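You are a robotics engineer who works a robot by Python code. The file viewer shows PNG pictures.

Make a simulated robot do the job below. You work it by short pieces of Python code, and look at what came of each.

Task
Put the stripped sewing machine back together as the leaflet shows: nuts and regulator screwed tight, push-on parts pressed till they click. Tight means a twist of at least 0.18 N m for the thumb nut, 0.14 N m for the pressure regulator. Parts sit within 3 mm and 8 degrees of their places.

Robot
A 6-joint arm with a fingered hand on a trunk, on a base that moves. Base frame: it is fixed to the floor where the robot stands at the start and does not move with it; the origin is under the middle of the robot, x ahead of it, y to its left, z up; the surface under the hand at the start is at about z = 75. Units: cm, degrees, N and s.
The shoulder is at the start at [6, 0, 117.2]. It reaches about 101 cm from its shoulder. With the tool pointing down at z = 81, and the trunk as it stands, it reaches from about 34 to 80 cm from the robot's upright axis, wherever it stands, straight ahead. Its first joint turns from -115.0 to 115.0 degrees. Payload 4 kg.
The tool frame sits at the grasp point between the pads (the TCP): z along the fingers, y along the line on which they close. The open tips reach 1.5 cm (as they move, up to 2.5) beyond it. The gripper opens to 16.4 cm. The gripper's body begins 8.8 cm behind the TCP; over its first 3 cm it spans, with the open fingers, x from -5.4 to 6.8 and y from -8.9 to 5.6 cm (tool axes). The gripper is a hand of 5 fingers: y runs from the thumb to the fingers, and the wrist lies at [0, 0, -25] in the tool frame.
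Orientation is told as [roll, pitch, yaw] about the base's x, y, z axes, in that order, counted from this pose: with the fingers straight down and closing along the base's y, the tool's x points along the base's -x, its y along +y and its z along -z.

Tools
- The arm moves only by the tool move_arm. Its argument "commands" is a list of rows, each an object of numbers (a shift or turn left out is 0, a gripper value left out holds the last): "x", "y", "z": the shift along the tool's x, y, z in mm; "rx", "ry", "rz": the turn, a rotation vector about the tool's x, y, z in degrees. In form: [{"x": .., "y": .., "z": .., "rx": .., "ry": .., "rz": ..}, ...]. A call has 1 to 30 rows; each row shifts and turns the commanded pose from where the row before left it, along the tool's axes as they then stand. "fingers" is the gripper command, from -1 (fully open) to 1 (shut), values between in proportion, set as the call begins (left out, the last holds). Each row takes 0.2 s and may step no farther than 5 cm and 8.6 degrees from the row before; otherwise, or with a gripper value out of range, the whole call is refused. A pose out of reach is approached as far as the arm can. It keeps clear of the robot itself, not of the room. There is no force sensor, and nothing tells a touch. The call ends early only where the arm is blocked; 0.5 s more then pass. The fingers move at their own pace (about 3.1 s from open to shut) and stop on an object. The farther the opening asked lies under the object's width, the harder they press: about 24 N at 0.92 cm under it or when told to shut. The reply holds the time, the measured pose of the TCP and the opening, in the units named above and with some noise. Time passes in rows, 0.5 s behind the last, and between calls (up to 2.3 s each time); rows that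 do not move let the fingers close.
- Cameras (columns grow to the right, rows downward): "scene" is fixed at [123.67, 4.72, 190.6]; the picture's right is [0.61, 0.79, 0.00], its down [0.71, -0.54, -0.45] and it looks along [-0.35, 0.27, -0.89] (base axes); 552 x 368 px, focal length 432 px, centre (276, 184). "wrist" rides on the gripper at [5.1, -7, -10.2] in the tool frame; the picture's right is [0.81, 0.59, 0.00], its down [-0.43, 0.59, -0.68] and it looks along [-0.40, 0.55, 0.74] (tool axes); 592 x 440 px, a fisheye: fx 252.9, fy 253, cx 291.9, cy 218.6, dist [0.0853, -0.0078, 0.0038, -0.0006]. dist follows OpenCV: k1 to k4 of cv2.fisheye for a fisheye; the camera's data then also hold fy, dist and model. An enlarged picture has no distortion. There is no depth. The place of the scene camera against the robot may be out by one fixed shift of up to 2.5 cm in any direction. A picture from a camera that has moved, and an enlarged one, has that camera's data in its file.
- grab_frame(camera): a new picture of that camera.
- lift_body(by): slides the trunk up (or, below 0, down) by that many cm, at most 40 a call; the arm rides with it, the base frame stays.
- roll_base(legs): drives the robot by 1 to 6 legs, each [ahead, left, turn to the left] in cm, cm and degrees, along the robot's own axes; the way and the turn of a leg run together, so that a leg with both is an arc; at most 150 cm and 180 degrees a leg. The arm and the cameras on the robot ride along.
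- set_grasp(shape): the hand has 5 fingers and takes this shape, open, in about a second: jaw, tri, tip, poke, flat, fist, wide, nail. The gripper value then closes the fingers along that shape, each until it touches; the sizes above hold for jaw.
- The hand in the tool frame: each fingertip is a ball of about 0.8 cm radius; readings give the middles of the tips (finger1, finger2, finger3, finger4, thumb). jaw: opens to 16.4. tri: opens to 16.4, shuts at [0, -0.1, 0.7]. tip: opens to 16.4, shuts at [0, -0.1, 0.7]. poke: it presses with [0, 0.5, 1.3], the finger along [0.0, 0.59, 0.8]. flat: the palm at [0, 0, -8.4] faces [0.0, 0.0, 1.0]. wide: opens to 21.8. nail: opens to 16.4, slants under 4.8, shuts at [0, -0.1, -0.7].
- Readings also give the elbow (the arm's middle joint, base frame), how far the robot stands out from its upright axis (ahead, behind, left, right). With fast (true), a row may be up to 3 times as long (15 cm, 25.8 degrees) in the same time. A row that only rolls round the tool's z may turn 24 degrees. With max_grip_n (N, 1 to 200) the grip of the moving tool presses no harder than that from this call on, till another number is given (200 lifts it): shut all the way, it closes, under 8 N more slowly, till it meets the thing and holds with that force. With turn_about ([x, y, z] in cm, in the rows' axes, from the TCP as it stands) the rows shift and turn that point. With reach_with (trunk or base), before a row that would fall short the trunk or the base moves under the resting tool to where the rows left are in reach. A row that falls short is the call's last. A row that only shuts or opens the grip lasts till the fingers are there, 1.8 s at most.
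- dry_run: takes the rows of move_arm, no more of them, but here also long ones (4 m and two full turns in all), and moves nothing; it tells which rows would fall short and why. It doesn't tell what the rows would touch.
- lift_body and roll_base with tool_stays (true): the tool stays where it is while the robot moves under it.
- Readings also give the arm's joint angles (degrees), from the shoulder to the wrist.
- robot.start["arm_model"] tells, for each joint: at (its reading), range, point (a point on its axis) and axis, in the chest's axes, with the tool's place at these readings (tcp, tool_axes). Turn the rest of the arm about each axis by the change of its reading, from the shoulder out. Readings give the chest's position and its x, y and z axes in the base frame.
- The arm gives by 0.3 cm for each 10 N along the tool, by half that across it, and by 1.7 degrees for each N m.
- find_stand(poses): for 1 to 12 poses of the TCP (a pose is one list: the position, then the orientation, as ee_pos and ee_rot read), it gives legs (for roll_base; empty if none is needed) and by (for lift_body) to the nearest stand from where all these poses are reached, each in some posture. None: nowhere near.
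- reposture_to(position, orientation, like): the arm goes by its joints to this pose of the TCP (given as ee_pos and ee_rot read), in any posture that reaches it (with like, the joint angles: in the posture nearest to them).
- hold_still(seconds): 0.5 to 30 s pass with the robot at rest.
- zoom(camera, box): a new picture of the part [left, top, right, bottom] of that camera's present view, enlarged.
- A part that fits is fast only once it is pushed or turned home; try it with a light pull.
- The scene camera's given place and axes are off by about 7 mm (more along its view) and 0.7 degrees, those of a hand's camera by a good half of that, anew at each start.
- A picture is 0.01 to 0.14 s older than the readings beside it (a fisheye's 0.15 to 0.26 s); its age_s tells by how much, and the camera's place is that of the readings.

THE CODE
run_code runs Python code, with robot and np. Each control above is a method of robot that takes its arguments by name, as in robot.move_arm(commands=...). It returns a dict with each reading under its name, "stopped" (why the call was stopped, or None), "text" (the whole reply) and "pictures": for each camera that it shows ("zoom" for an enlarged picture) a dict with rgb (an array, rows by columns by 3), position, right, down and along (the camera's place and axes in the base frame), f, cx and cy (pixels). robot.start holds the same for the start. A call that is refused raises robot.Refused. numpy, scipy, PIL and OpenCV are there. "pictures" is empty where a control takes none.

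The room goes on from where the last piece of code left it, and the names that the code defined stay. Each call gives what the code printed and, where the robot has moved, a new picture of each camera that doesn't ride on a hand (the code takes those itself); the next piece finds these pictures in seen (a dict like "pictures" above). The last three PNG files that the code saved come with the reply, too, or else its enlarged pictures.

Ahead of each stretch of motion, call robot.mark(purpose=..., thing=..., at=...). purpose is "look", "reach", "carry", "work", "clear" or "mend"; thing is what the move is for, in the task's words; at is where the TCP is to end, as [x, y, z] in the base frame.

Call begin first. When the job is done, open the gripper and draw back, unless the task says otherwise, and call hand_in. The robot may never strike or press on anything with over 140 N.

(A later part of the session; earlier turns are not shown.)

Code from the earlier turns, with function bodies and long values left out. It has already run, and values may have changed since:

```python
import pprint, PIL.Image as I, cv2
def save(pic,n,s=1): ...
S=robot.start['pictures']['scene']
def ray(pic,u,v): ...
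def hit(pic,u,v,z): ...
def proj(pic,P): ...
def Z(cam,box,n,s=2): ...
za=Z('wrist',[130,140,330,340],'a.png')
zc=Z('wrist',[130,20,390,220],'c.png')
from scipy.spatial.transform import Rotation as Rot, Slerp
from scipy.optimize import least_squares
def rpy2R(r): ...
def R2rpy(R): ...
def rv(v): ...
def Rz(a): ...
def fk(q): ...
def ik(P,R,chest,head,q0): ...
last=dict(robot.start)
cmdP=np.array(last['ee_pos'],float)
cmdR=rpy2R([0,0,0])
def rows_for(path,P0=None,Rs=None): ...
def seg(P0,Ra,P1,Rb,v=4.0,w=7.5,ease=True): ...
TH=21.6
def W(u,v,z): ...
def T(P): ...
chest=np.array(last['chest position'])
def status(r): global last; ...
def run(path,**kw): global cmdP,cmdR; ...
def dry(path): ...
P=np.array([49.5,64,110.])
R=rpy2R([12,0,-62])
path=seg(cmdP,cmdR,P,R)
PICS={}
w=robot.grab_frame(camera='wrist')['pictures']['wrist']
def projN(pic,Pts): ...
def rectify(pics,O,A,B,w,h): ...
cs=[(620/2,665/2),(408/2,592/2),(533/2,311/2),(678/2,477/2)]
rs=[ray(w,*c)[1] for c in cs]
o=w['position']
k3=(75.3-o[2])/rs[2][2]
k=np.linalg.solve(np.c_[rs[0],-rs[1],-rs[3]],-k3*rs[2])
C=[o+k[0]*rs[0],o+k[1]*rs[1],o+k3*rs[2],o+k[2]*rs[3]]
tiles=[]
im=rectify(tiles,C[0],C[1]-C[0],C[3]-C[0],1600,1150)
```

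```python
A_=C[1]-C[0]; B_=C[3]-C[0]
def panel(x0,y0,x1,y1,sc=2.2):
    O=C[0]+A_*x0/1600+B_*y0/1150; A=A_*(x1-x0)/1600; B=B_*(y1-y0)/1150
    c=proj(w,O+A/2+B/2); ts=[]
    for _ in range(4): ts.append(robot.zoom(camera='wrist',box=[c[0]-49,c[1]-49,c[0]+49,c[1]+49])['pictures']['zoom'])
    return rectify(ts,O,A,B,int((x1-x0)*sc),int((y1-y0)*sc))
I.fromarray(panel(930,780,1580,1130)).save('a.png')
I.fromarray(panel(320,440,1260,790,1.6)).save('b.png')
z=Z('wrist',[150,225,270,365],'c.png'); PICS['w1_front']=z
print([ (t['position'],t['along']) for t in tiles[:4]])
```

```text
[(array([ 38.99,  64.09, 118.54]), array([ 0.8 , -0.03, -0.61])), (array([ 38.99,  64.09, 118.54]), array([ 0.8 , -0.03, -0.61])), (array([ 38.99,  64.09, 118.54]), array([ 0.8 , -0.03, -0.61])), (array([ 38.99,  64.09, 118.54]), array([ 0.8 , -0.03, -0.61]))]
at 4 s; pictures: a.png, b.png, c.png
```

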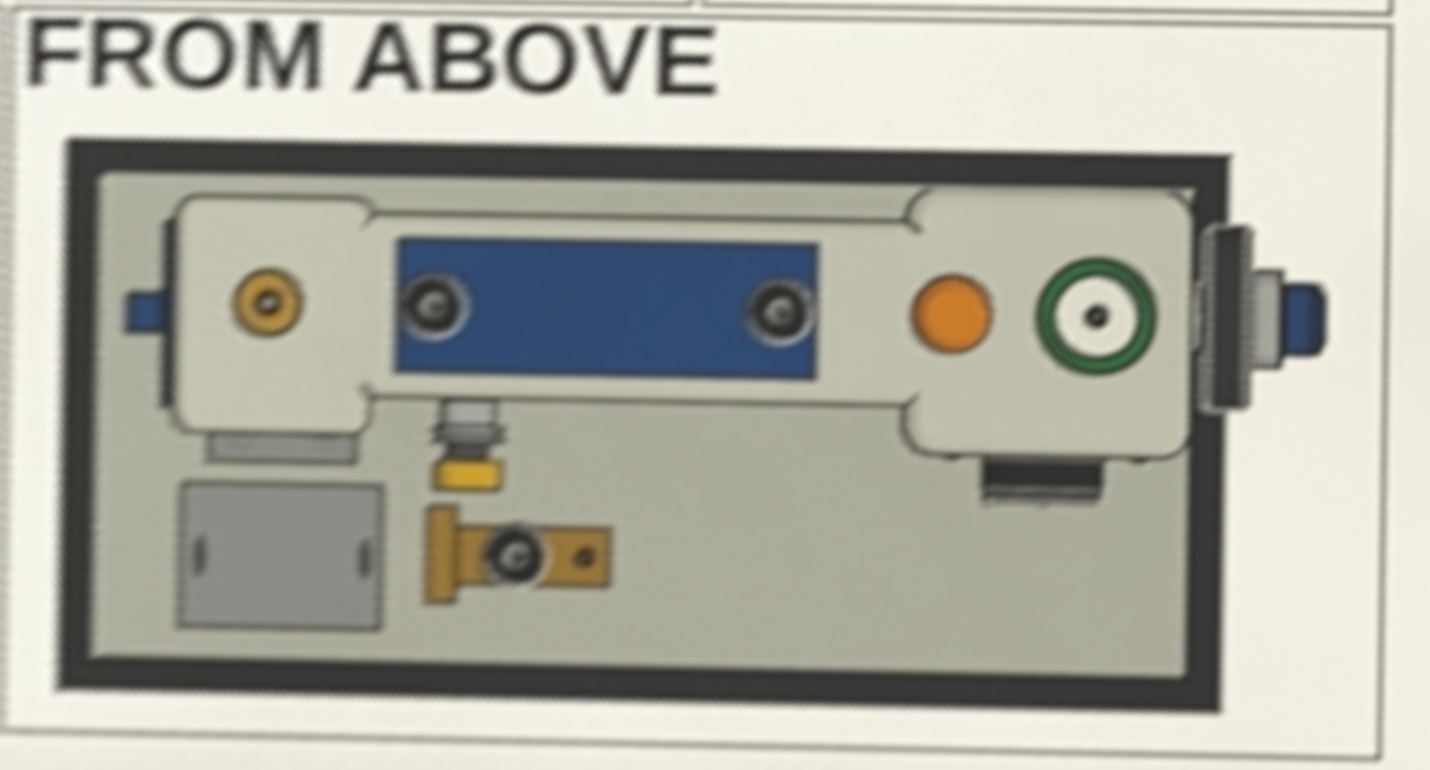

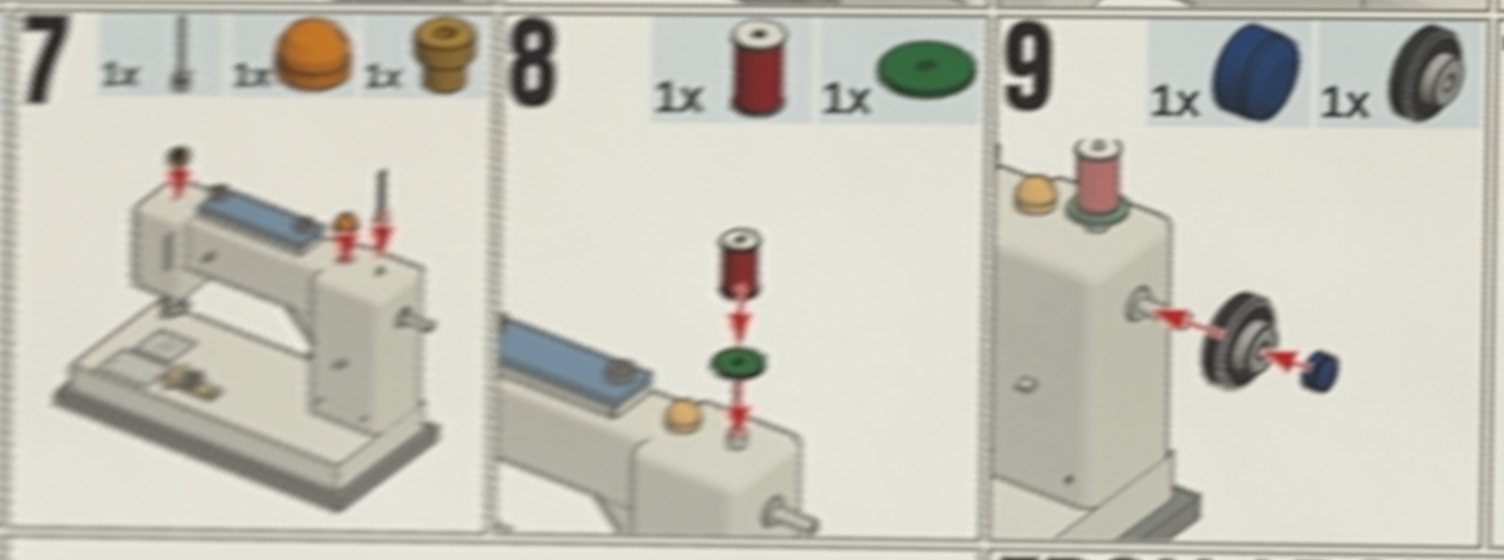

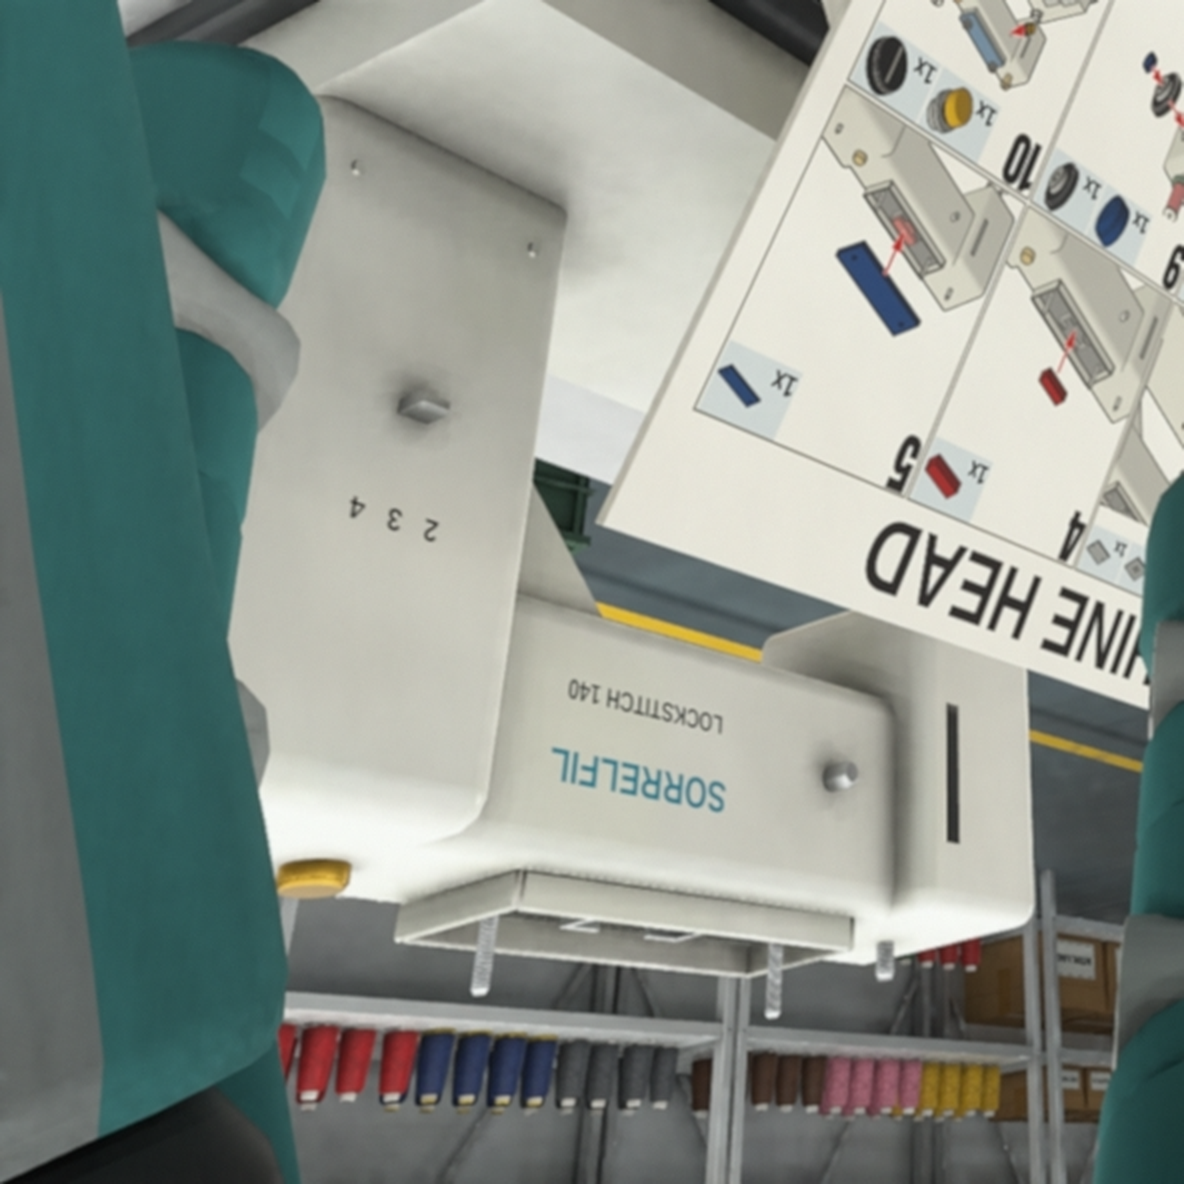

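```python
def ZP(cam,Pt,half,name=None,s=1):
    base=S if cam=='scene' else robot.grab_frame(camera='wrist')['pictures']['wrist']
    c=proj(base,Pt); H,Wd=base['rgb'].shape[:2]
    hx=half*(1.5 if cam=='scene' else 1)
    b=[max(0,c[0]-hx),max(0,c[1]-half),min(Wd,c[0]+hx),min(H,c[1]+half)]
    p=robot.zoom(camera=cam,box=[float(x) for x in b])['pictures']['zoom']
    if name: save(p,name,s)
    return p
PICS['w1_a']=Z('wrist',[140,75,260,205],'a.png')
PICS['w1_b']=Z('wrist',[5,100,85,215],'b.png')
PICS['s_rob']=Z('scene',[0,0,200,240],'c.png')
```

```text
at 4 s; pictures: a.png, b.png, c.png
```

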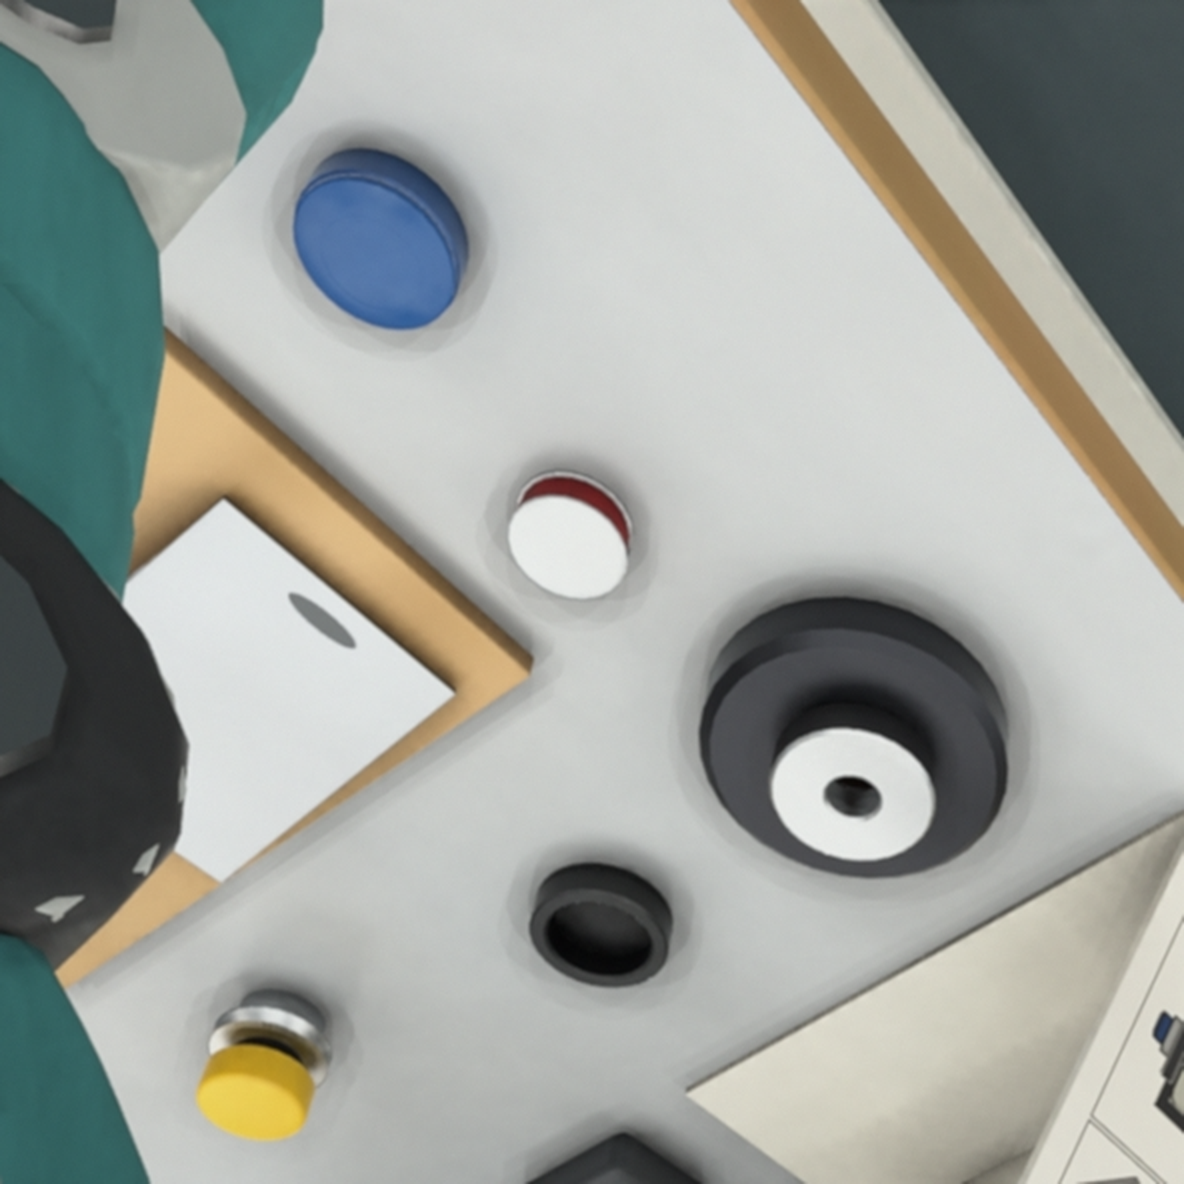

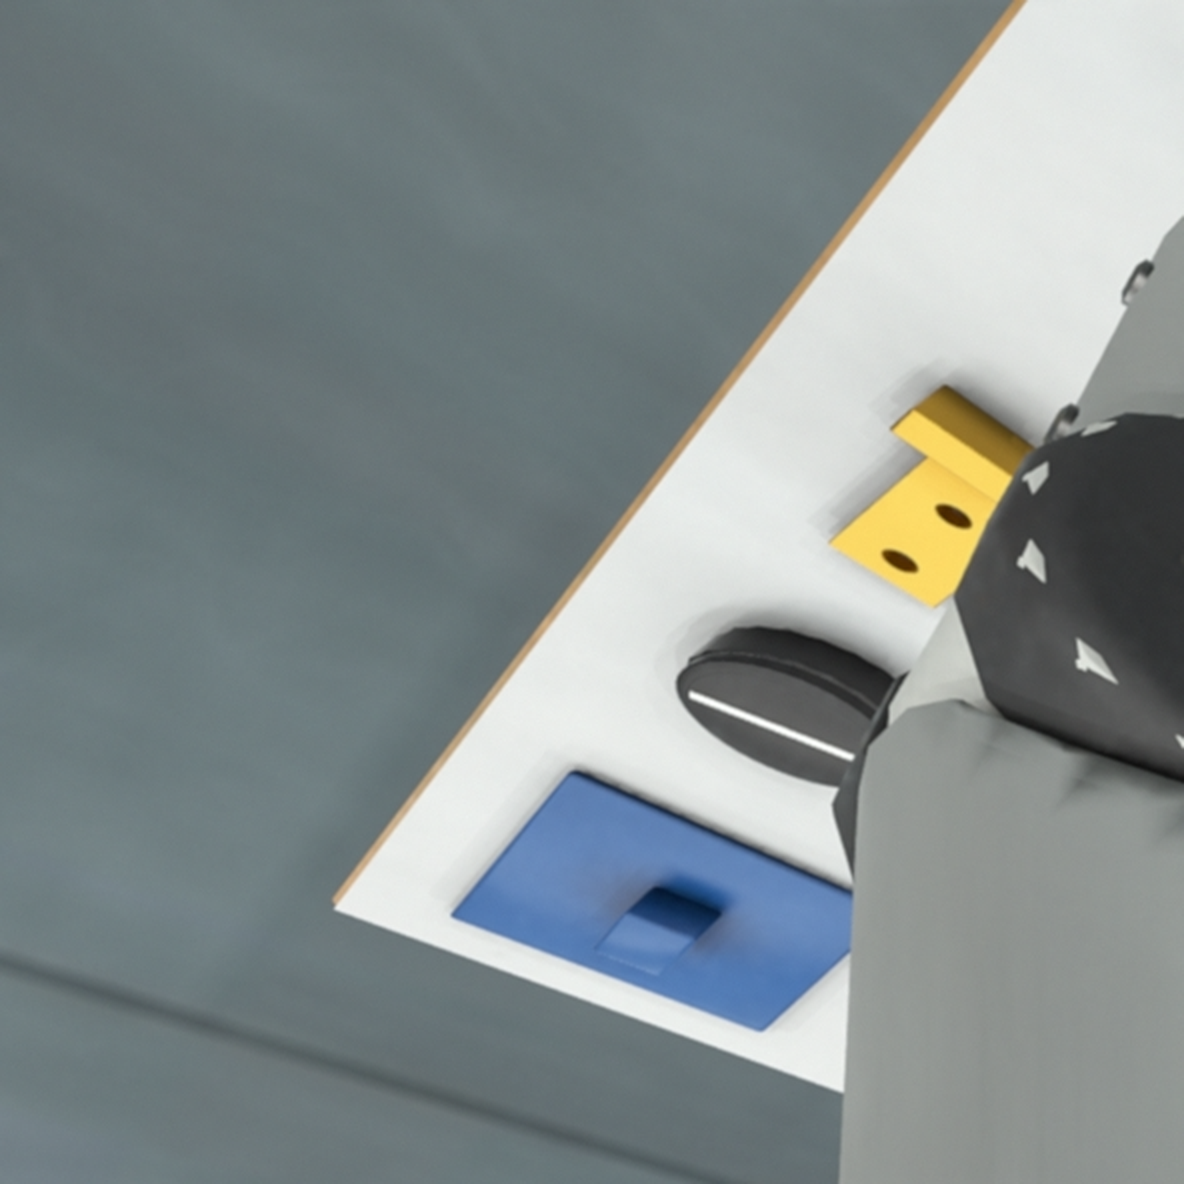

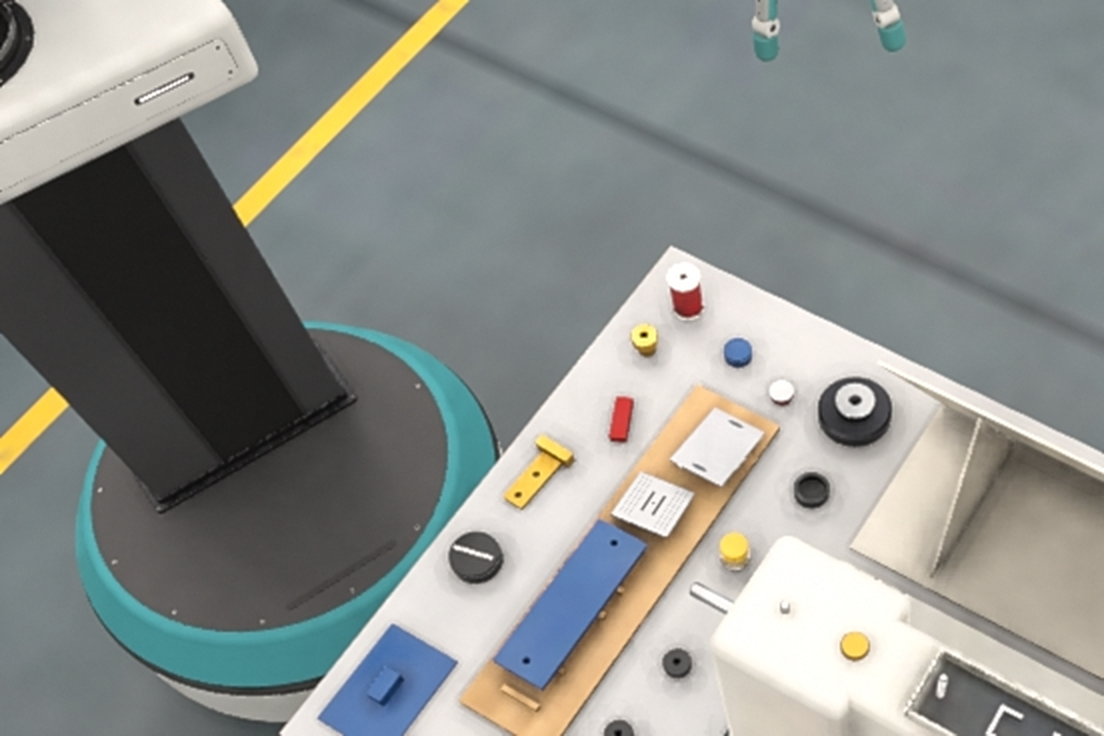

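```python
lib=r'''
import numpy as np, cv2, PIL.Image as I
from scipy.spatial.transform import Rotation as Rot
from scipy.optimize import least_squares
'''
CAMT=np.array([5.1,-7,-10.2])
w0=PICS['w0_full']
_a=np.radians(36); _t=np.arccos(0.7375)
_r=np.array([np.cos(_a),np.sin(_a),0]); _al=np.array([-np.sin(_a)*np.sin(_t),np.cos(_a)*np.sin(_t),np.cos(_t)]); _d=np.cross(_al,_r)
CAMR=np.c_[_r,_d,_al]
VIEWS={'s':dict(kind='scene')}
def mkview(name,full):
    M=np.c_[full['right'],full['down'],full['along']]; u_,_,v_=np.linalg.svd(M); M=u_@v_
    Rt=M@CAMR.T; VIEWS[name]=dict(kind='wrist',R=Rt,P=full['position']-Rt@CAMT,stand=STAND)
STAND=0
mkview('w0',PICS['w0_full']); mkview('w1',PICS['w1_full'])
print(R2rpy(VIEWS['w0']['R']),VIEWS['w0']['P'],R2rpy(VIEWS['w1']['R']),VIEWS['w1']['P'])
for k in PICS: PICS[k]['view']=k[:2] if k[0]=='w' else 's'
za['view']=zc['view']='w0'; PICS['w0_C']=zc; PICS['w0_A']=za
def SZ(box):
    p=robot.zoom(camera='scene',box=list(box))['pictures']['zoom']; p['view']='s'; return p
PICS['sA']=SZ([180,75,318,167]);PICS['sB']=SZ([120,130,258,222]);PICS['sC']=SZ([95,195,260,305]);PICS['sD']=SZ([215,160,335,280]);PICS['sE']=SZ([290,195,440,345])
OBS=[]
def ob(pic,s=2,sig=1.0,**f):
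    for n,(u,v) in f.items():
        o,d=ray(pic,u/s,v/s); OBS.append((n,pic['view'],o,d,sig*max(1.0/pic['f'],0.0004)))
ob(PICS['sA'],spool=(343,121),reg=(240,273),wheel=(791,442),bob=(598,418),sl1=(426,463),sl2=(555,531),sl3=(442,668),sl4=(307,600),tc1=(310,42),ov1=(480,506),ov2=(384,619),case=(677,671),bcap=(485,311))
ob(PICS['sB'],g1=(439,197),g2=(392,250),cv1=(641,376),cv2=(414,683),nh=(744,272),nut1=(806,685),dl1=(223,386),dl2=(326,416),np1=(711,190),np2=(853,245),np3=(780,360),np4=(635,302))
ob(PICS['sC'],nut2=(713,295),fp1=(221,56),fp2=(364,139),fp3=(204,350),fp4=(57,262))
ob(PICS['sE'],stA=(270,128),stB=(571,288),stR=(710,379),boss=(129,74),tr1=(267,81),tr2=(617,263),tr4=(208,184))
ob(zc,spool=(984,801),reg=(902,716),wheel=(758,998),bob=(793,900),g1=(641,509),g2=(595,472),cv1=(502,679),cv2=(253,536),nh=(588,734),nut1=(341,772),nut2=(202,691),tc1=(1107,731),ov1=(737,846),ov2=(650,806),dl1=(444,345),dl2=(437,443),fp1=(268,186),np1=(650,706),np2=(620,788),np3=(528,763),np4=(554,673))
ob(za,sl1=(985,100),sl2=(924,196),sl3=(770,132),sl4=(828,26),case=(798,272),bcap=(1130,148),bob=(1022,227),wheel=(969,368))
ob(PICS['w1_a'],bob=(568,547),wheel=(852,796),case=(600,937),ov1=(322,620),sl1=(224,498),sl2=(456,692),bcap=(377,254))
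ob(PICS['w1_b'],g1=(953,516),g2=(899,561),dl1=(689,694),fp1=(574,771),fp4=(452,915),fp3=(762,1031))
ob(PICS['w1_front'],stA=(480,993),stB=(772,1016),stR=(884,977),boss=(314,884),tr1=(521,905),tr2=(853,950),tr4=(396,941))
CAL=dict(wt=np.zeros(3),wr=np.zeros(3),st=np.zeros(3),sr=np.zeros(3)); VC={}; FEAT={}; STC={}
def corr(view,cal=None,vc=None,stc=None):
    cal=cal or CAL; vc=VC if vc is None else vc; v=VIEWS[view]
    if v['kind']=='scene': return cal['st'],rv(cal['sr'])
    e=vc.get(view,np.zeros(6)); R=v['R']
    Re=rv(e[3:]); return R@cal['wt']+e[:3], Re@R@rv(cal['wr'])@R.T
def tri(rays):
    A=np.zeros((3,3)); b=np.zeros(3)
    for o,d,wt in rays: M=(np.eye(3)-np.outer(d,d))*wt**2; A+=M; b+=M@o
    return np.linalg.solve(A,b)
def BA(show=True,sp=0.04,sr=0.08):
    global CAL,VC
    names=sorted({o[0] for o in OBS if len({p[1] for p in OBS if p[0]==o[0]})>1})
    obs=[o for o in OBS if o[0] in names]; vs=sorted({o[1] for o in obs if o[1]!='s'})
    by={n:[i for i,o in enumerate(obs) if o[0]==n] for n in names}
    def unpack(x): return dict(wt=x[0:3],wr=x[3:6],st=x[6:9],sr=x[9:12]),{v:x[12+6*i:18+6*i] for i,v in enumerate(vs)}
    def f(x,out=False):
        cal,vc=unpack(x); cc={v:corr(v,cal,vc) for v in vs+['s']}; res=[]; pts={}; rr={}
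        for n in names:
            rs=[(obs[i][2]+cc[obs[i][1]][0],cc[obs[i][1]][1]@obs[i][3],obs[i][4]) for i in by[n]]
            X=tri([(o,d,1) for o,d,s in rs]); X=tri([(o,d,1/(s*np.linalg.norm(X-o))) for o,d,s in rs]); pts[n]=X; rr[n]=[]
            for (o,d,s),i in zip(rs,by[n]):
                q=X-o; e=np.cross(q,d); res.append(e/np.linalg.norm(q)/s); rr[n].append((obs[i][1],round(10*np.linalg.norm(e),1)))
        pri=[x[0:3]/.3,x[3:6]/.35,x[6:9]/1.5,x[9:12]/.6]+[np.r_[vc[v][:3]/VIEWS[v].get('sp',sp),vc[v][3:]/VIEWS[v].get('sr',sr)] for v in vs]
        if out: return pts,rr
        return np.concatenate(res+pri)
    x0=np.r_[CAL['wt'],CAL['wr'],CAL['st'],CAL['sr'],np.concatenate([VC.get(v,np.zeros(6)) for v in vs])]
    s=least_squares(f,x0,loss='soft_l1',f_scale=2.0); CAL,VC=unpack(s.x); pts,rr=f(s.x,True); FEAT.update(pts)
    sd=np.sqrt(np.diag(np.linalg.inv(s.jac.T@s.jac)))
    print('cal',CAL,'\nsd',sd[:12]); 
    if show:
        print({k:v for k,v in VC.items()})
        for n in names:
            if show is True or n in show: print(n,T(pts[n]),' '.join('%s:%.1f'%a for a in rr[n]))
BA()
```

```text
[ 0.08 -0.01  0.  ] [ 47.83  24.85 121.3 ] [ 12.    -0.32 -61.93] [ 49.33  63.77 110.05]
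cal {'wt': array([0.09, 0.16, 0.05]), 'wr': array([-0.07,  0.17, -0.2 ]), 'st': array([0.54, 1.23, 0.34]), 'sr': array([ 0.09, -0.63, -0.16])} 
sd [0.26 0.26 0.29 0.24 0.22 0.26 0.76 0.71 0.59 0.31 0.29 0.26]
{'w0': array([-0.  ,  0.  ,  0.  ,  0.01,  0.01, -0.  ]), 'w1': array([ 0.  , -0.  , -0.  , -0.  ,  0.01,  0.01])}
bcap [67.55 23.63 77.22] s:0.2 w0:0.6 w1:0.1
bob [74.01 21.78 77.04] s:0.2 w0:0.5 w0:0.4 w1:0.1
boss [100.24  -8.55 104.39] s:0.4 w1:0.3
case [82.58 13.64 77.05] s:0.3 w0:1.2 w1:0.3
cv1 [69.97 -1.8  78.24] s:0.0 w0:0.0
cv2 [ 70.11 -15.75  78.14] s:0.1 w0:0.2
dl1 [56.93 -9.86 77.77] s:0.1 w0:0.2 w1:0.2
dl2 [60.9  -8.89 77.77] s:0.0 w0:0.0
fp1 [ 56.12 -18.75  75.89] s:0.2 w0:0.5 w1:0.3
fp3 [ 63.98 -29.45  75.99] s:0.2 w1:0.5
fp4 [ 56.26 -29.61  75.92] s:0.1 w1:0.1
g1 [58.19  1.15 76.37] s:0.1 w0:0.2 w1:0.1
g2 [58.04 -1.64 76.36] s:0.1 w0:0.5 w1:0.1
nh [70.51  3.93 77.69] s:0.0 w0:0.1
np1 [67.15  6.47 77.02] s:0.1 w0:0.3
np2 [73.04  7.31 76.9 ] s:0.1 w0:0.2
np3 [73.95  1.4  78.22] s:0.3 w0:1.0
np4 [68.    0.62 78.2 ] s:0.1 w0:0.3
nut1 [81.61 -8.48 77.2 ] s:0.0 w0:0.1
nut2 [ 80.96 -16.96  77.13] s:0.1 w0:0.3
ov1 [72.29 15.91 77.21] s:0.1 w0:0.7 w1:0.1
ov2 [72.38  9.3  78.34] s:0.1 w0:0.3
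reg [58.86 19.42 78.58] s:0.1 w0:0.2
sl1 [69.32 16.56 76.96] s:0.4 w0:0.4 w1:0.1
sl2 [75.28 16.65 76.93] s:0.6 w0:1.3 w1:0.2
sl3 [75.39  8.66 78.32] s:0.0 w0:0.0
sl4 [69.46  8.49 78.37] s:0.2 w0:0.3
spool [59.61 26.07 81.31] s:0.1 w0:0.2
stA [107.15  -8.54 106.98] s:0.3 w1:0.3
stB [121.12  -8.35 107.05] s:0.2 w1:0.3
stR [127.76  -8.24 105.34] s:0.0 w1:0.0
tc1 [53.17 32.18 75.75] s:0.1 w0:0.4
tr1 [105.83  -5.83 104.98] s:1.1 w1:0.9
tr2 [122.43  -5.6  105.16] s:0.3 w1:0.4
tr4 [105.88 -11.41 105.04] s:0.2 w1:0.2
wheel [81.68 23.53 79.09] s:0.3 w0:0.6 w0:0.5 w1:0.1
at 4 s; pictures: 051_zoom.png, 052_zoom.png, 053_zoom.png
```

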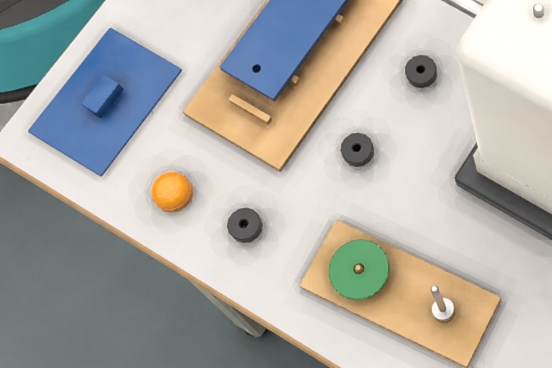

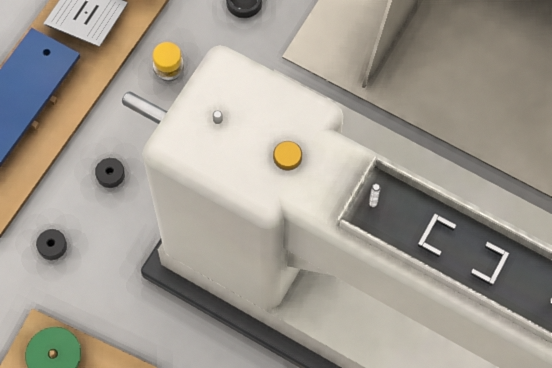

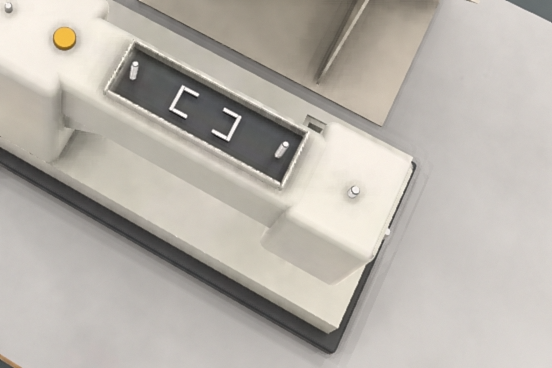

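```python
def cp(pic):
    dt,Rr=corr(pic['view']); p=dict(pic); p['position']=pic['position']+dt
    for k in ('right','down','along'): p[k]=Rr@pic[k]
    return p
def H(pic,u,v,z,s=2): return T(hit(cp(pic),u/s,v/s,z))
def HP(pic,u,v,ax,val,s=2):
    o,d=ray(cp(pic),u/s,v/s); o=T(o); d=T(d); return o+d*(val-o[ax])/d[ax]
def TR(*a,s=2):
    rs=[ray(cp(p),u/s,v/s)+(1,) for p,u,v in a]; X=tri(rs)
    X=tri([(o,d,p[0]['f']/np.linalg.norm(X-o)) for (o,d,_),p in zip(rs,a)])
    return T(X),np.array([10*np.linalg.norm(np.cross(X-o,d)) for o,d,_ in rs])
sD,sE,sA,sB,sC=[PICS[k] for k in ('sD','sE','sA','sB','sC')]; wf=PICS['w1_front']; wA=PICS['w0_A']
print('base corners',H(sD,284,540,77.1),H(sE,668,700,77.1),H(sE,832,328,77.1),H(wA,640,303,77.1),H(wA,178,95,77.1))
print('bed corner',TR((wA,582,373),(wf,515,0)), 'bed far back',H(sE,672,657,80.6),H(sE,825,318,80.6))
print('dial shaft',TR((wA,305,520),(wf,432,405)))
print('spool stud',H(sD,435,229,104.4),'shaft end',HP(sD,252,197,1,-8.6))
print('tension stud',HP(wf,847,775,1,-3.8))
print('pillar front',HP(wf,565,215,2,80.6),HP(wf,320,95,2,80.6))
print('well',[H(wA,*p,80.6) for p in [(288,673),(387,700),(355,762),(275,742)]],'ring',H(wA,334,696,79.5),'studs',H(wA,367,616,80.6),H(wA,354,638,80.6))
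print('well scene',H(sE,612,229,80.6))
print('wick holder',[H(sE,*p,104.5) for p in [(367,173),(340,218),(481,234),(457,281)]])
print('head top',[H(sE,*p,103.5) for p in [(660,243),(818,322),(738,515),(580,418)]])
print('pillar top',[H(sD,*p,103.5) for p in [(437,92),(685,215),(550,450),(290,305)]])
print('face handle pin',HP(sE,775,464,1,-8.2))
print('leaflet',TR((PICS['w1_a'],688,1089),(wA,692,320)), TR((wf,600,523),(wA,680,757)), H(wA,990,460,75.8))
print('felt',H(sC,717,536,78.6),'pin base',H(sC,885,620,77.5),'orange',H(sC,343,381,77.3),'nut3',H(sC,488,447,77.1))
print('tension',TR((wA,618,168),(sB,955,385),(PICS['w1_a'],254,1100)))
print('red',TR((sA,182,490),(PICS['w0_C'],755,668)))
```

```text
base corners [ 89.38 -14.87  77.1 ] [135.98 -14.09  77.1 ] [135.71   8.4   77.1 ] [88.57  7.51 77.1 ] [ 88.97 -14.93  77.1 ]
bed corner (array([90.46,  6.12, 82.44]), array([4.06, 1.8 ])) bed far back [134.75 -12.92  80.6 ] [134.62   7.22  80.6 ]
dial shaft (array([96.48, -2.19, 91.71]), array([1.57, 0.85]))
spool stud [ 94.43  -8.51 104.4 ] shaft end [85.87 -8.6  97.83]
tension stud [119.71  -3.8   99.48]
pillar front [103.34  -5.12  80.6 ] [92.16 -5.25 80.6 ]
well [array([125.24,  -0.67,  80.6 ]), array([124.74,   5.47,  80.6 ]), array([133.1 ,   5.55,  80.6 ]), array([133.58,   0.33,  80.6 ])] ring [127.88   2.46  79.5 ] studs [116.82   2.11  80.6 ] [119.4    1.98  80.6 ]
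well scene [122.72   5.88  80.6 ]
wick holder [array([111.46,  -7.25, 104.5 ]), array([111.43,  -9.65, 104.5 ]), array([116.92,  -7.18, 104.5 ]), array([116.98,  -9.56, 104.5 ])]
head top [array([123.71,  -3.19, 103.5 ]), array([130.92,  -2.94, 103.5 ]), array([131.23, -12.13, 103.5 ]), array([124.  , -11.84, 103.5 ])]
pillar top [array([ 91.3 ,  -3.41, 103.5 ]), array([101.67,  -3.03, 103.5 ]), array([102.08, -13.27, 103.5 ]), array([ 91.33, -13.37, 103.5 ])]
face handle pin [132.27  -8.2   99.99]
leaflet (array([88.93, 10.42, 76.1 ]), array([0.07, 0.18])) (array([ 88.74,  14.39, 102.37]), array([0.05, 0.14])) [89.16 29.71 75.8 ]
felt [ 87.28 -25.28  78.6 ] pin base [ 94.51 -24.49  77.5 ] orange [ 70.28 -27.69  77.3 ] nut3 [ 76.9  -26.85  77.1 ]
tension (array([80.33,  3.41, 79.27]), array([0.51, 0.09, 0.19]))
red (array([61.82, 10.77, 76.74]), array([0.04, 0.12]))
at 4 s; pictures: none, as the robot has not moved
```

```python
wC=PICS['w0_C']; wF=PICS['w1_full']
print('feet',H(wC,490,195,0),H(wC,885,495,0),H(sC,522,668,0))
for z in (10,20,30,40,50,60): print(z,H(wC,447,182,z),H(wC,860,497,z),'|',H(wF,380,35,z),H(wF,672,415,z))
print('far foot',H(wF,682,368,0),'far corner',H(wF,765,572,75.6))
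PICS['w1_leg']=Z('wrist',[150,0,390,290],'a.png'); PICS['w1_leg']['view']='w1'
sr=PICS['s_rob']
print('base top',[hit(cp(sr),u/2,v/2,z) for z in (25,30,35) for u,v in [(160,510),(355,400),(270,628)]])
print('chest',[hit(cp(sr),u/2,v/2,z) for z in (95,100,105) for u,v in [(255,78),(225,10)]])
```

```text
feet [ 57.59 -25.67   0.  ] [56.5  27.04  0.  ] [ 60.13 -28.51   0.  ]
10 [ 58.14 -27.53  10.  ] [57.49 22.68 10.  ] | [59.95 16.88 10.  ] [198.86  19.75  10.  ]
20 [ 57.16 -25.18  20.  ] [56.56 20.89 20.  ] | [59.95 19.5  20.  ] [186.06  22.11  20.  ]
30 [ 56.18 -22.83  30.  ] [55.64 19.11 30.  ] | [59.96 22.13 30.  ] [173.27  24.47  30.  ]
40 [ 55.21 -20.47  40.  ] [54.71 17.33 40.  ] | [59.96 24.75 40.  ] [160.47  26.82  40.  ]
50 [ 54.23 -18.12  50.  ] [53.79 15.55 50.  ] | [59.97 27.37 50.  ] [147.68  29.18  50.  ]
60 [ 53.25 -15.77  60.  ] [52.87 13.77 60.  ] | [59.97 29.99 60.  ] [134.88  31.54  60.  ]
far foot [189.69  29.55   0.  ] far corner [192.32  33.61  75.6 ]
base top [array([ -5.22, -15.51,  25.  ]), array([-5.  , 15.28, 25.  ]), array([ 20.73, -11.51,  25.  ]), array([ -1.32, -14.86,  30.  ]), array([-1.11, 15.  , 30.  ]), array([ 23.85, -10.98,  30.  ]), array([  2.58, -14.21,  35.  ]), array([ 2.79, 14.71, 35.  ]), array([ 26.96, -10.46,  35.  ])]
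chest [array([10.32, 21.53, 95.  ]), array([ 0.02, 23.36, 95.  ]), array([ 16.25,  20.72, 100.  ]), array([  6.49,  22.45, 100.  ]), array([ 22.19,  19.91, 105.  ]), array([ 12.96,  21.55, 105.  ])]
at 4 s; pictures: a.png
```

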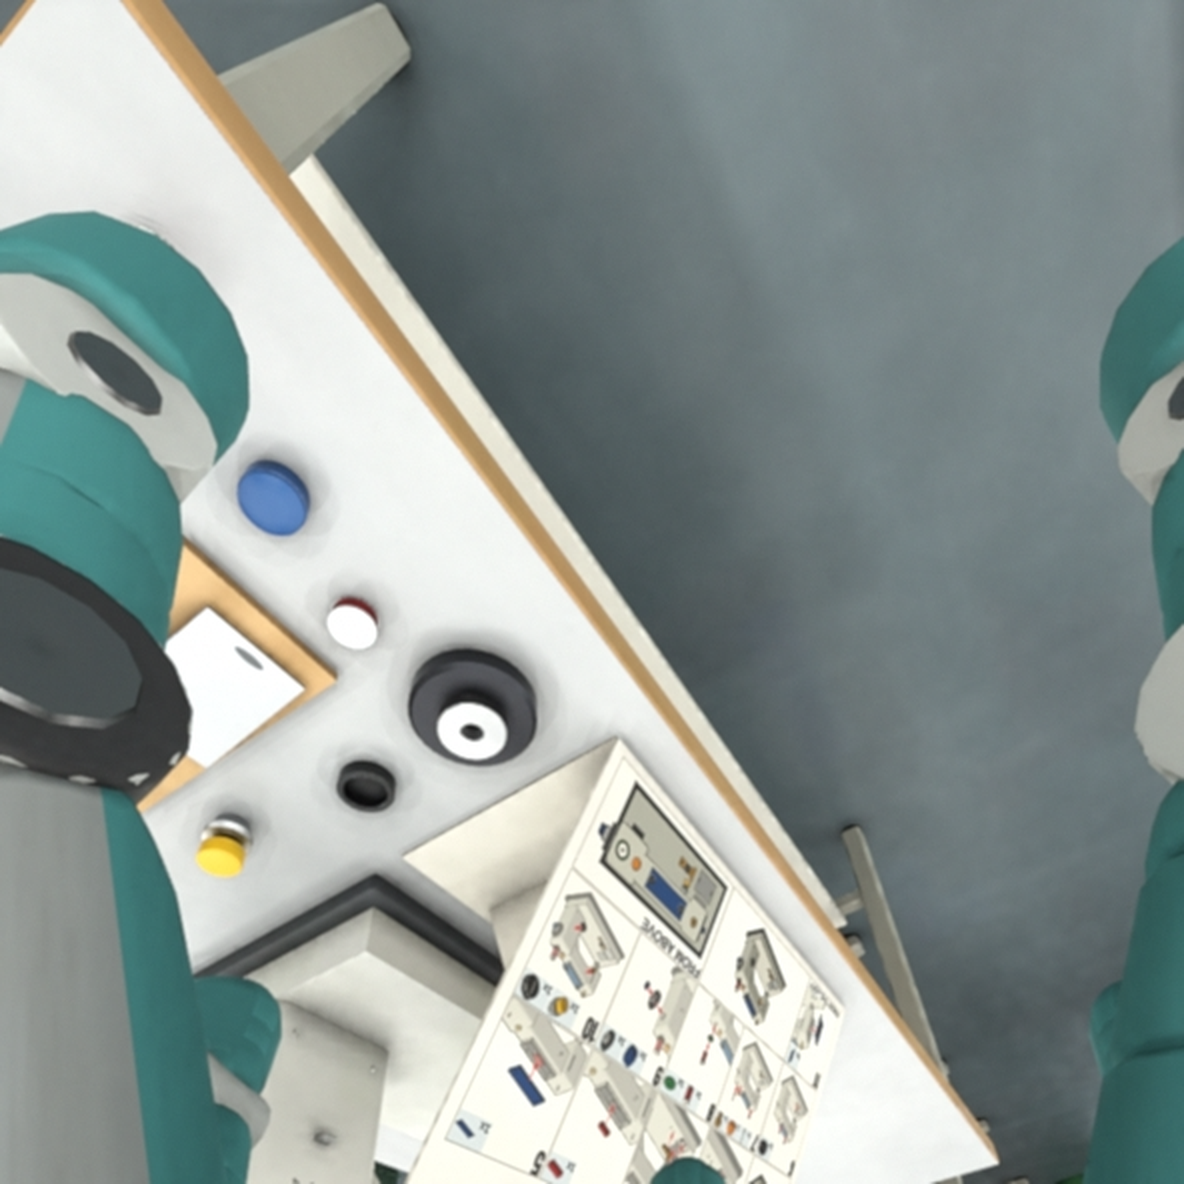

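```python
robot.mark(purpose='reach',thing='bobbin case',at=list(map(float,W(82.6,13.6,77))))
r=robot.set_grasp(shape='tip'); status(r); print(r['fingertips'])
w=robot.grab_frame(camera='wrist')['pictures']['wrist']; save(w,'a.png',1.5)
```

```text
t 4.7 stop None T [ 69.54  41.19 110.13] err(uvz) [-0.05 -0.09  0.13] rot [11.8, -0.3, -61.9] rerr [-0.36  0.04  0.1 ] w 16.42 q [-57.7, 57.3, 0.0, 35.5, -6.1, 76.9, 30.4]
[[11.08, -3.63, -0.79], [5.27, 7.3, 0.66], [-5.32, 7.34, 0.75], [-11.18, -3.61, -0.95], [0.06, -8.92, 0.66]]
at 5 s; pictures: scene, a.png
```

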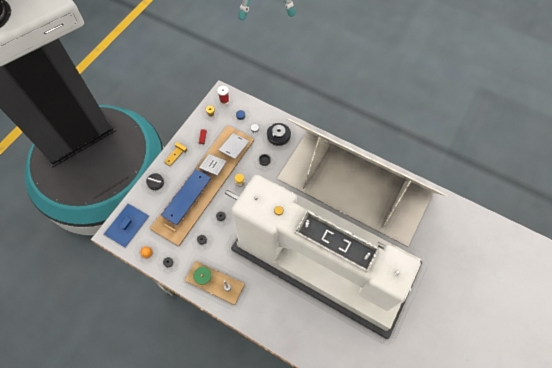

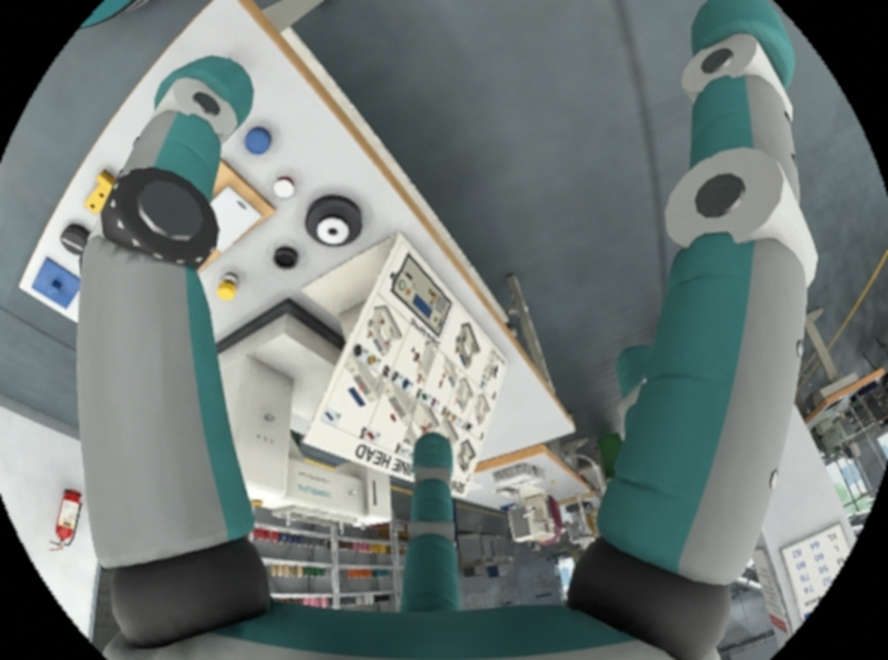

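```python
robot.mark(purpose='look',thing='leaflet step 2',at=[49.5,64,120])
r=robot.lift_body(by=10); cmdP=cmdP+[0,0,10]; status(r); print(r['chest position'])
nview=1
def snap(name=None,s=1.5):
    global nview,WF
    nview+=1; vn='w%d'%nview
    WF=robot.grab_frame(camera='wrist')['pictures']['wrist']; WF['view']=vn; mkview(vn,WF); PICS[vn+'_full']=WF
    VIEWS[vn]['cmd']=(cmdP.copy(),cmdR.copy()); VIEWS[vn]['read']=(np.array(last['ee_pos']),rpy2R(last['ee_rot']))
    if name: save(WF,name,s)
    return WF
def WZ(Pt,half=49,name=None,s=2,px=None):
    c=proj(cp(WF),Pt) if px is None else px
    b=[max(0,c[0]-half),max(0,c[1]-half),min(592,c[0]+half),min(440,c[1]+half)]
    p=robot.zoom(camera='wrist',box=[float(x) for x in b])['pictures']['zoom']; p['view']=WF['view']
    if name: save(p,name,s)
    return p
w=snap('a.png')
TL=W(129.3,15.0,102.4); TRr=W(88.74,14.39,102.37); BR=W(89.16,29.71,75.8)
C=[TL,TRr,BR,TL+BR-TRr]; A_=C[1]-C[0]; B_=C[3]-C[0]
def panel(x0,y0,x1,y1,sc=2.2):
    O=C[0]+A_*x0/1600+B_*y0/1150; A=A_*(x1-x0)/1600; B=B_*(y1-y0)/1150
    ts=[cp(WZ(O+A/2+B/2)) for _ in range(5)]
    return rectify(ts,O,A,B,int((x1-x0)*sc),int((y1-y0)*sc))
I.fromarray(panel(0,80,980,470,1.6)).save('b.png')
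```

```text
t 6.4 stop None T [ 69.42  41.46 119.99] err(uvz) [-0.17  0.17 -0.01] rot [11.8, -0.3, -61.9] rerr [-0.36  0.04  0.1 ] w 16.38 q [-57.7, 57.3, 0.0, 35.8, -6.1, 76.7, 30.4]
[0.11, 0.38, 127.33]
at 6 s; pictures: scene, a.png, b.png
```

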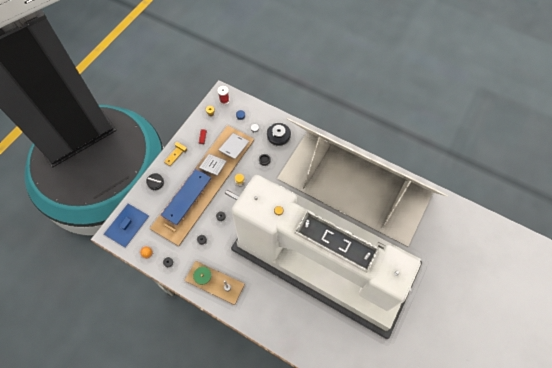

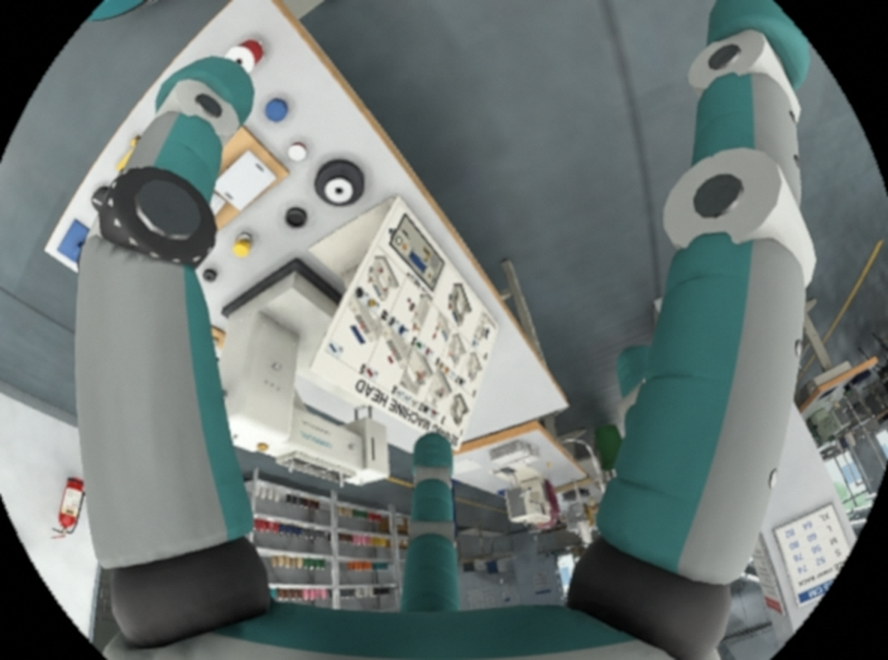

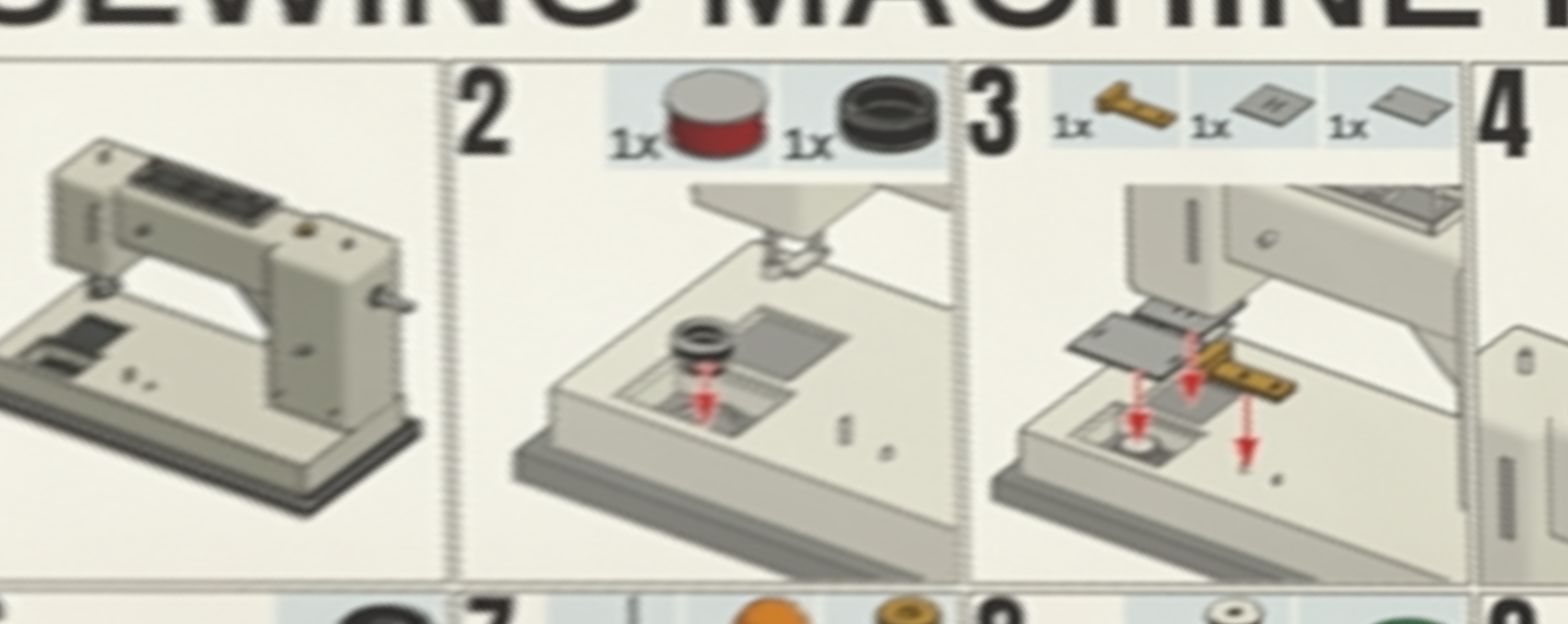

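```python
def basepose(): 
    b=last['robot x, y, heading']; t=T(np.array([b[0],b[1],0.])); return np.array([t[0],t[1],b[2]-TH])
def leg(a,b):
    d=np.array(b[:2])-np.array(a[:2]); th=np.radians(b[2]-a[2]); h=np.radians(a[2])
    d=np.array([[np.cos(h),np.sin(h)],[-np.sin(h),np.cos(h)]])@d
    if abs(th)>1e-6:
        M=np.array([[np.sin(th),-(1-np.cos(th))],[1-np.cos(th),np.sin(th)]])/th; d=np.linalg.solve(M,d)
    return [float(d[0]),float(d[1]),float(np.degrees(th))]
def resync(r):
    global cmdP,cmdR
    cmdP=np.array(r['ee_pos'],float); cmdR=rpy2R(r['ee_rot'])
PICS['w2_front']=WZ(W(115,-5,97),60)
print(basepose()); l=leg(basepose(),(22,62,-12)); print(l)
robot.mark(purpose='reach',thing='bobbin case',at=list(map(float,W(82.6,13.6,77))))
r=robot.roll_base(legs=[l],tool_stays=True); status(r); print(basepose(),r['chest position']); print(r['text'][:300])
```

```text
[ -0.25   0.14 -21.7 ]
[3.373430231359609, 65.72981566387283, 9.700000000000003]
t 19.9 stop None T [ 69.14  41.62 120.17] err(uvz) [-0.45  0.34  0.17] rot [11.8, -0.1, -61.3] rerr [-0.18  0.13  0.7 ] w 16.38 q [17.2, 1.5, 0.0, 120.0, 9.1, 49.0, -41.0]
[ 21.15  62.19 -11.1 ] [-2.36, 65.4, 127.3]
time: 19.9
ee_pos: [48.96, 64.15, 120.17]
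ee_rot: [11.8, -0.1, -61.3]
width: 16.38
shape: tip
fingertips: [[11.1, -3.54, -0.94], [5.27, 7.3, 0.66], [-5.32, 7.34, 0.75], [-11.32, -3.64, -1.08], [0.06, -8.92, 0.66]]
joint angles: [17.2, 1.5, 0.0, 120.0, 9.1, 49.0, -41.0]
elbow: [8.36, 65.88, 162.53]
t
at 20 s; pictures: scene, 066_zoom.png
```

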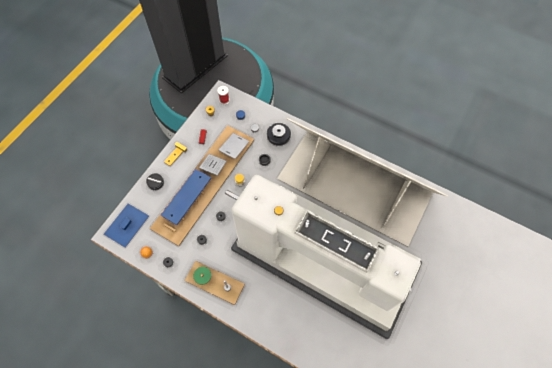

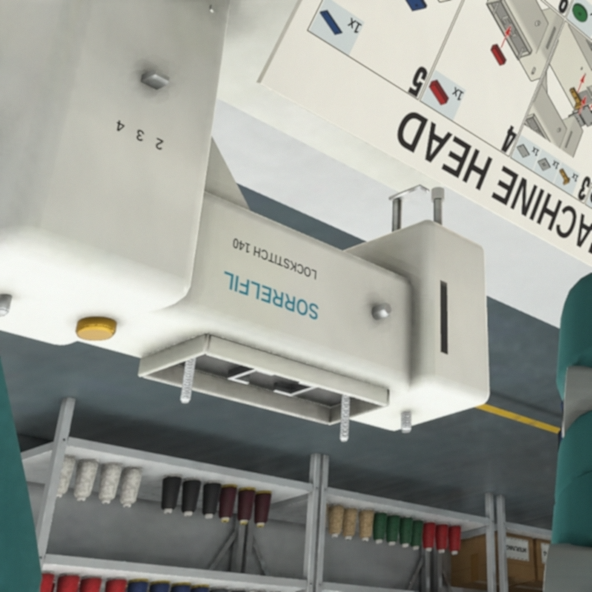

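```python
l=leg(basepose(),(90,57,-90)); print(l)
r=robot.roll_base(legs=[l]); resync(r); status(r); print(basepose(),r['chest position'],r['chest axes'])
STAND=1
w=snap('a.png',2)
PICS['s_hand']=Z('scene',[130,0,370,160],'b.png'); PICS['s_hand']['view']='s'
```

```text
[51.749918386555464, 54.03557393721773, -78.9]
t 24.0 stop None T [ 80.59   6.44 120.17] err(uvz) [0. 0. 0.] rot [12.0, -0.1, -139.2] rerr [0. 0. 0.] w 16.38 q [17.2, 1.3, 0.0, 120.1, 9.1, 49.0, -41.1]
[ 90.64  56.36 -89.3 ] [63.41, 86.45, 127.24] [[0.3807, -0.9247, -0.0003], [0.9247, 0.3807, -0.0001], [0.0002, -0.0002, 1.0]]
at 24 s; pictures: scene, a.png, b.png
```

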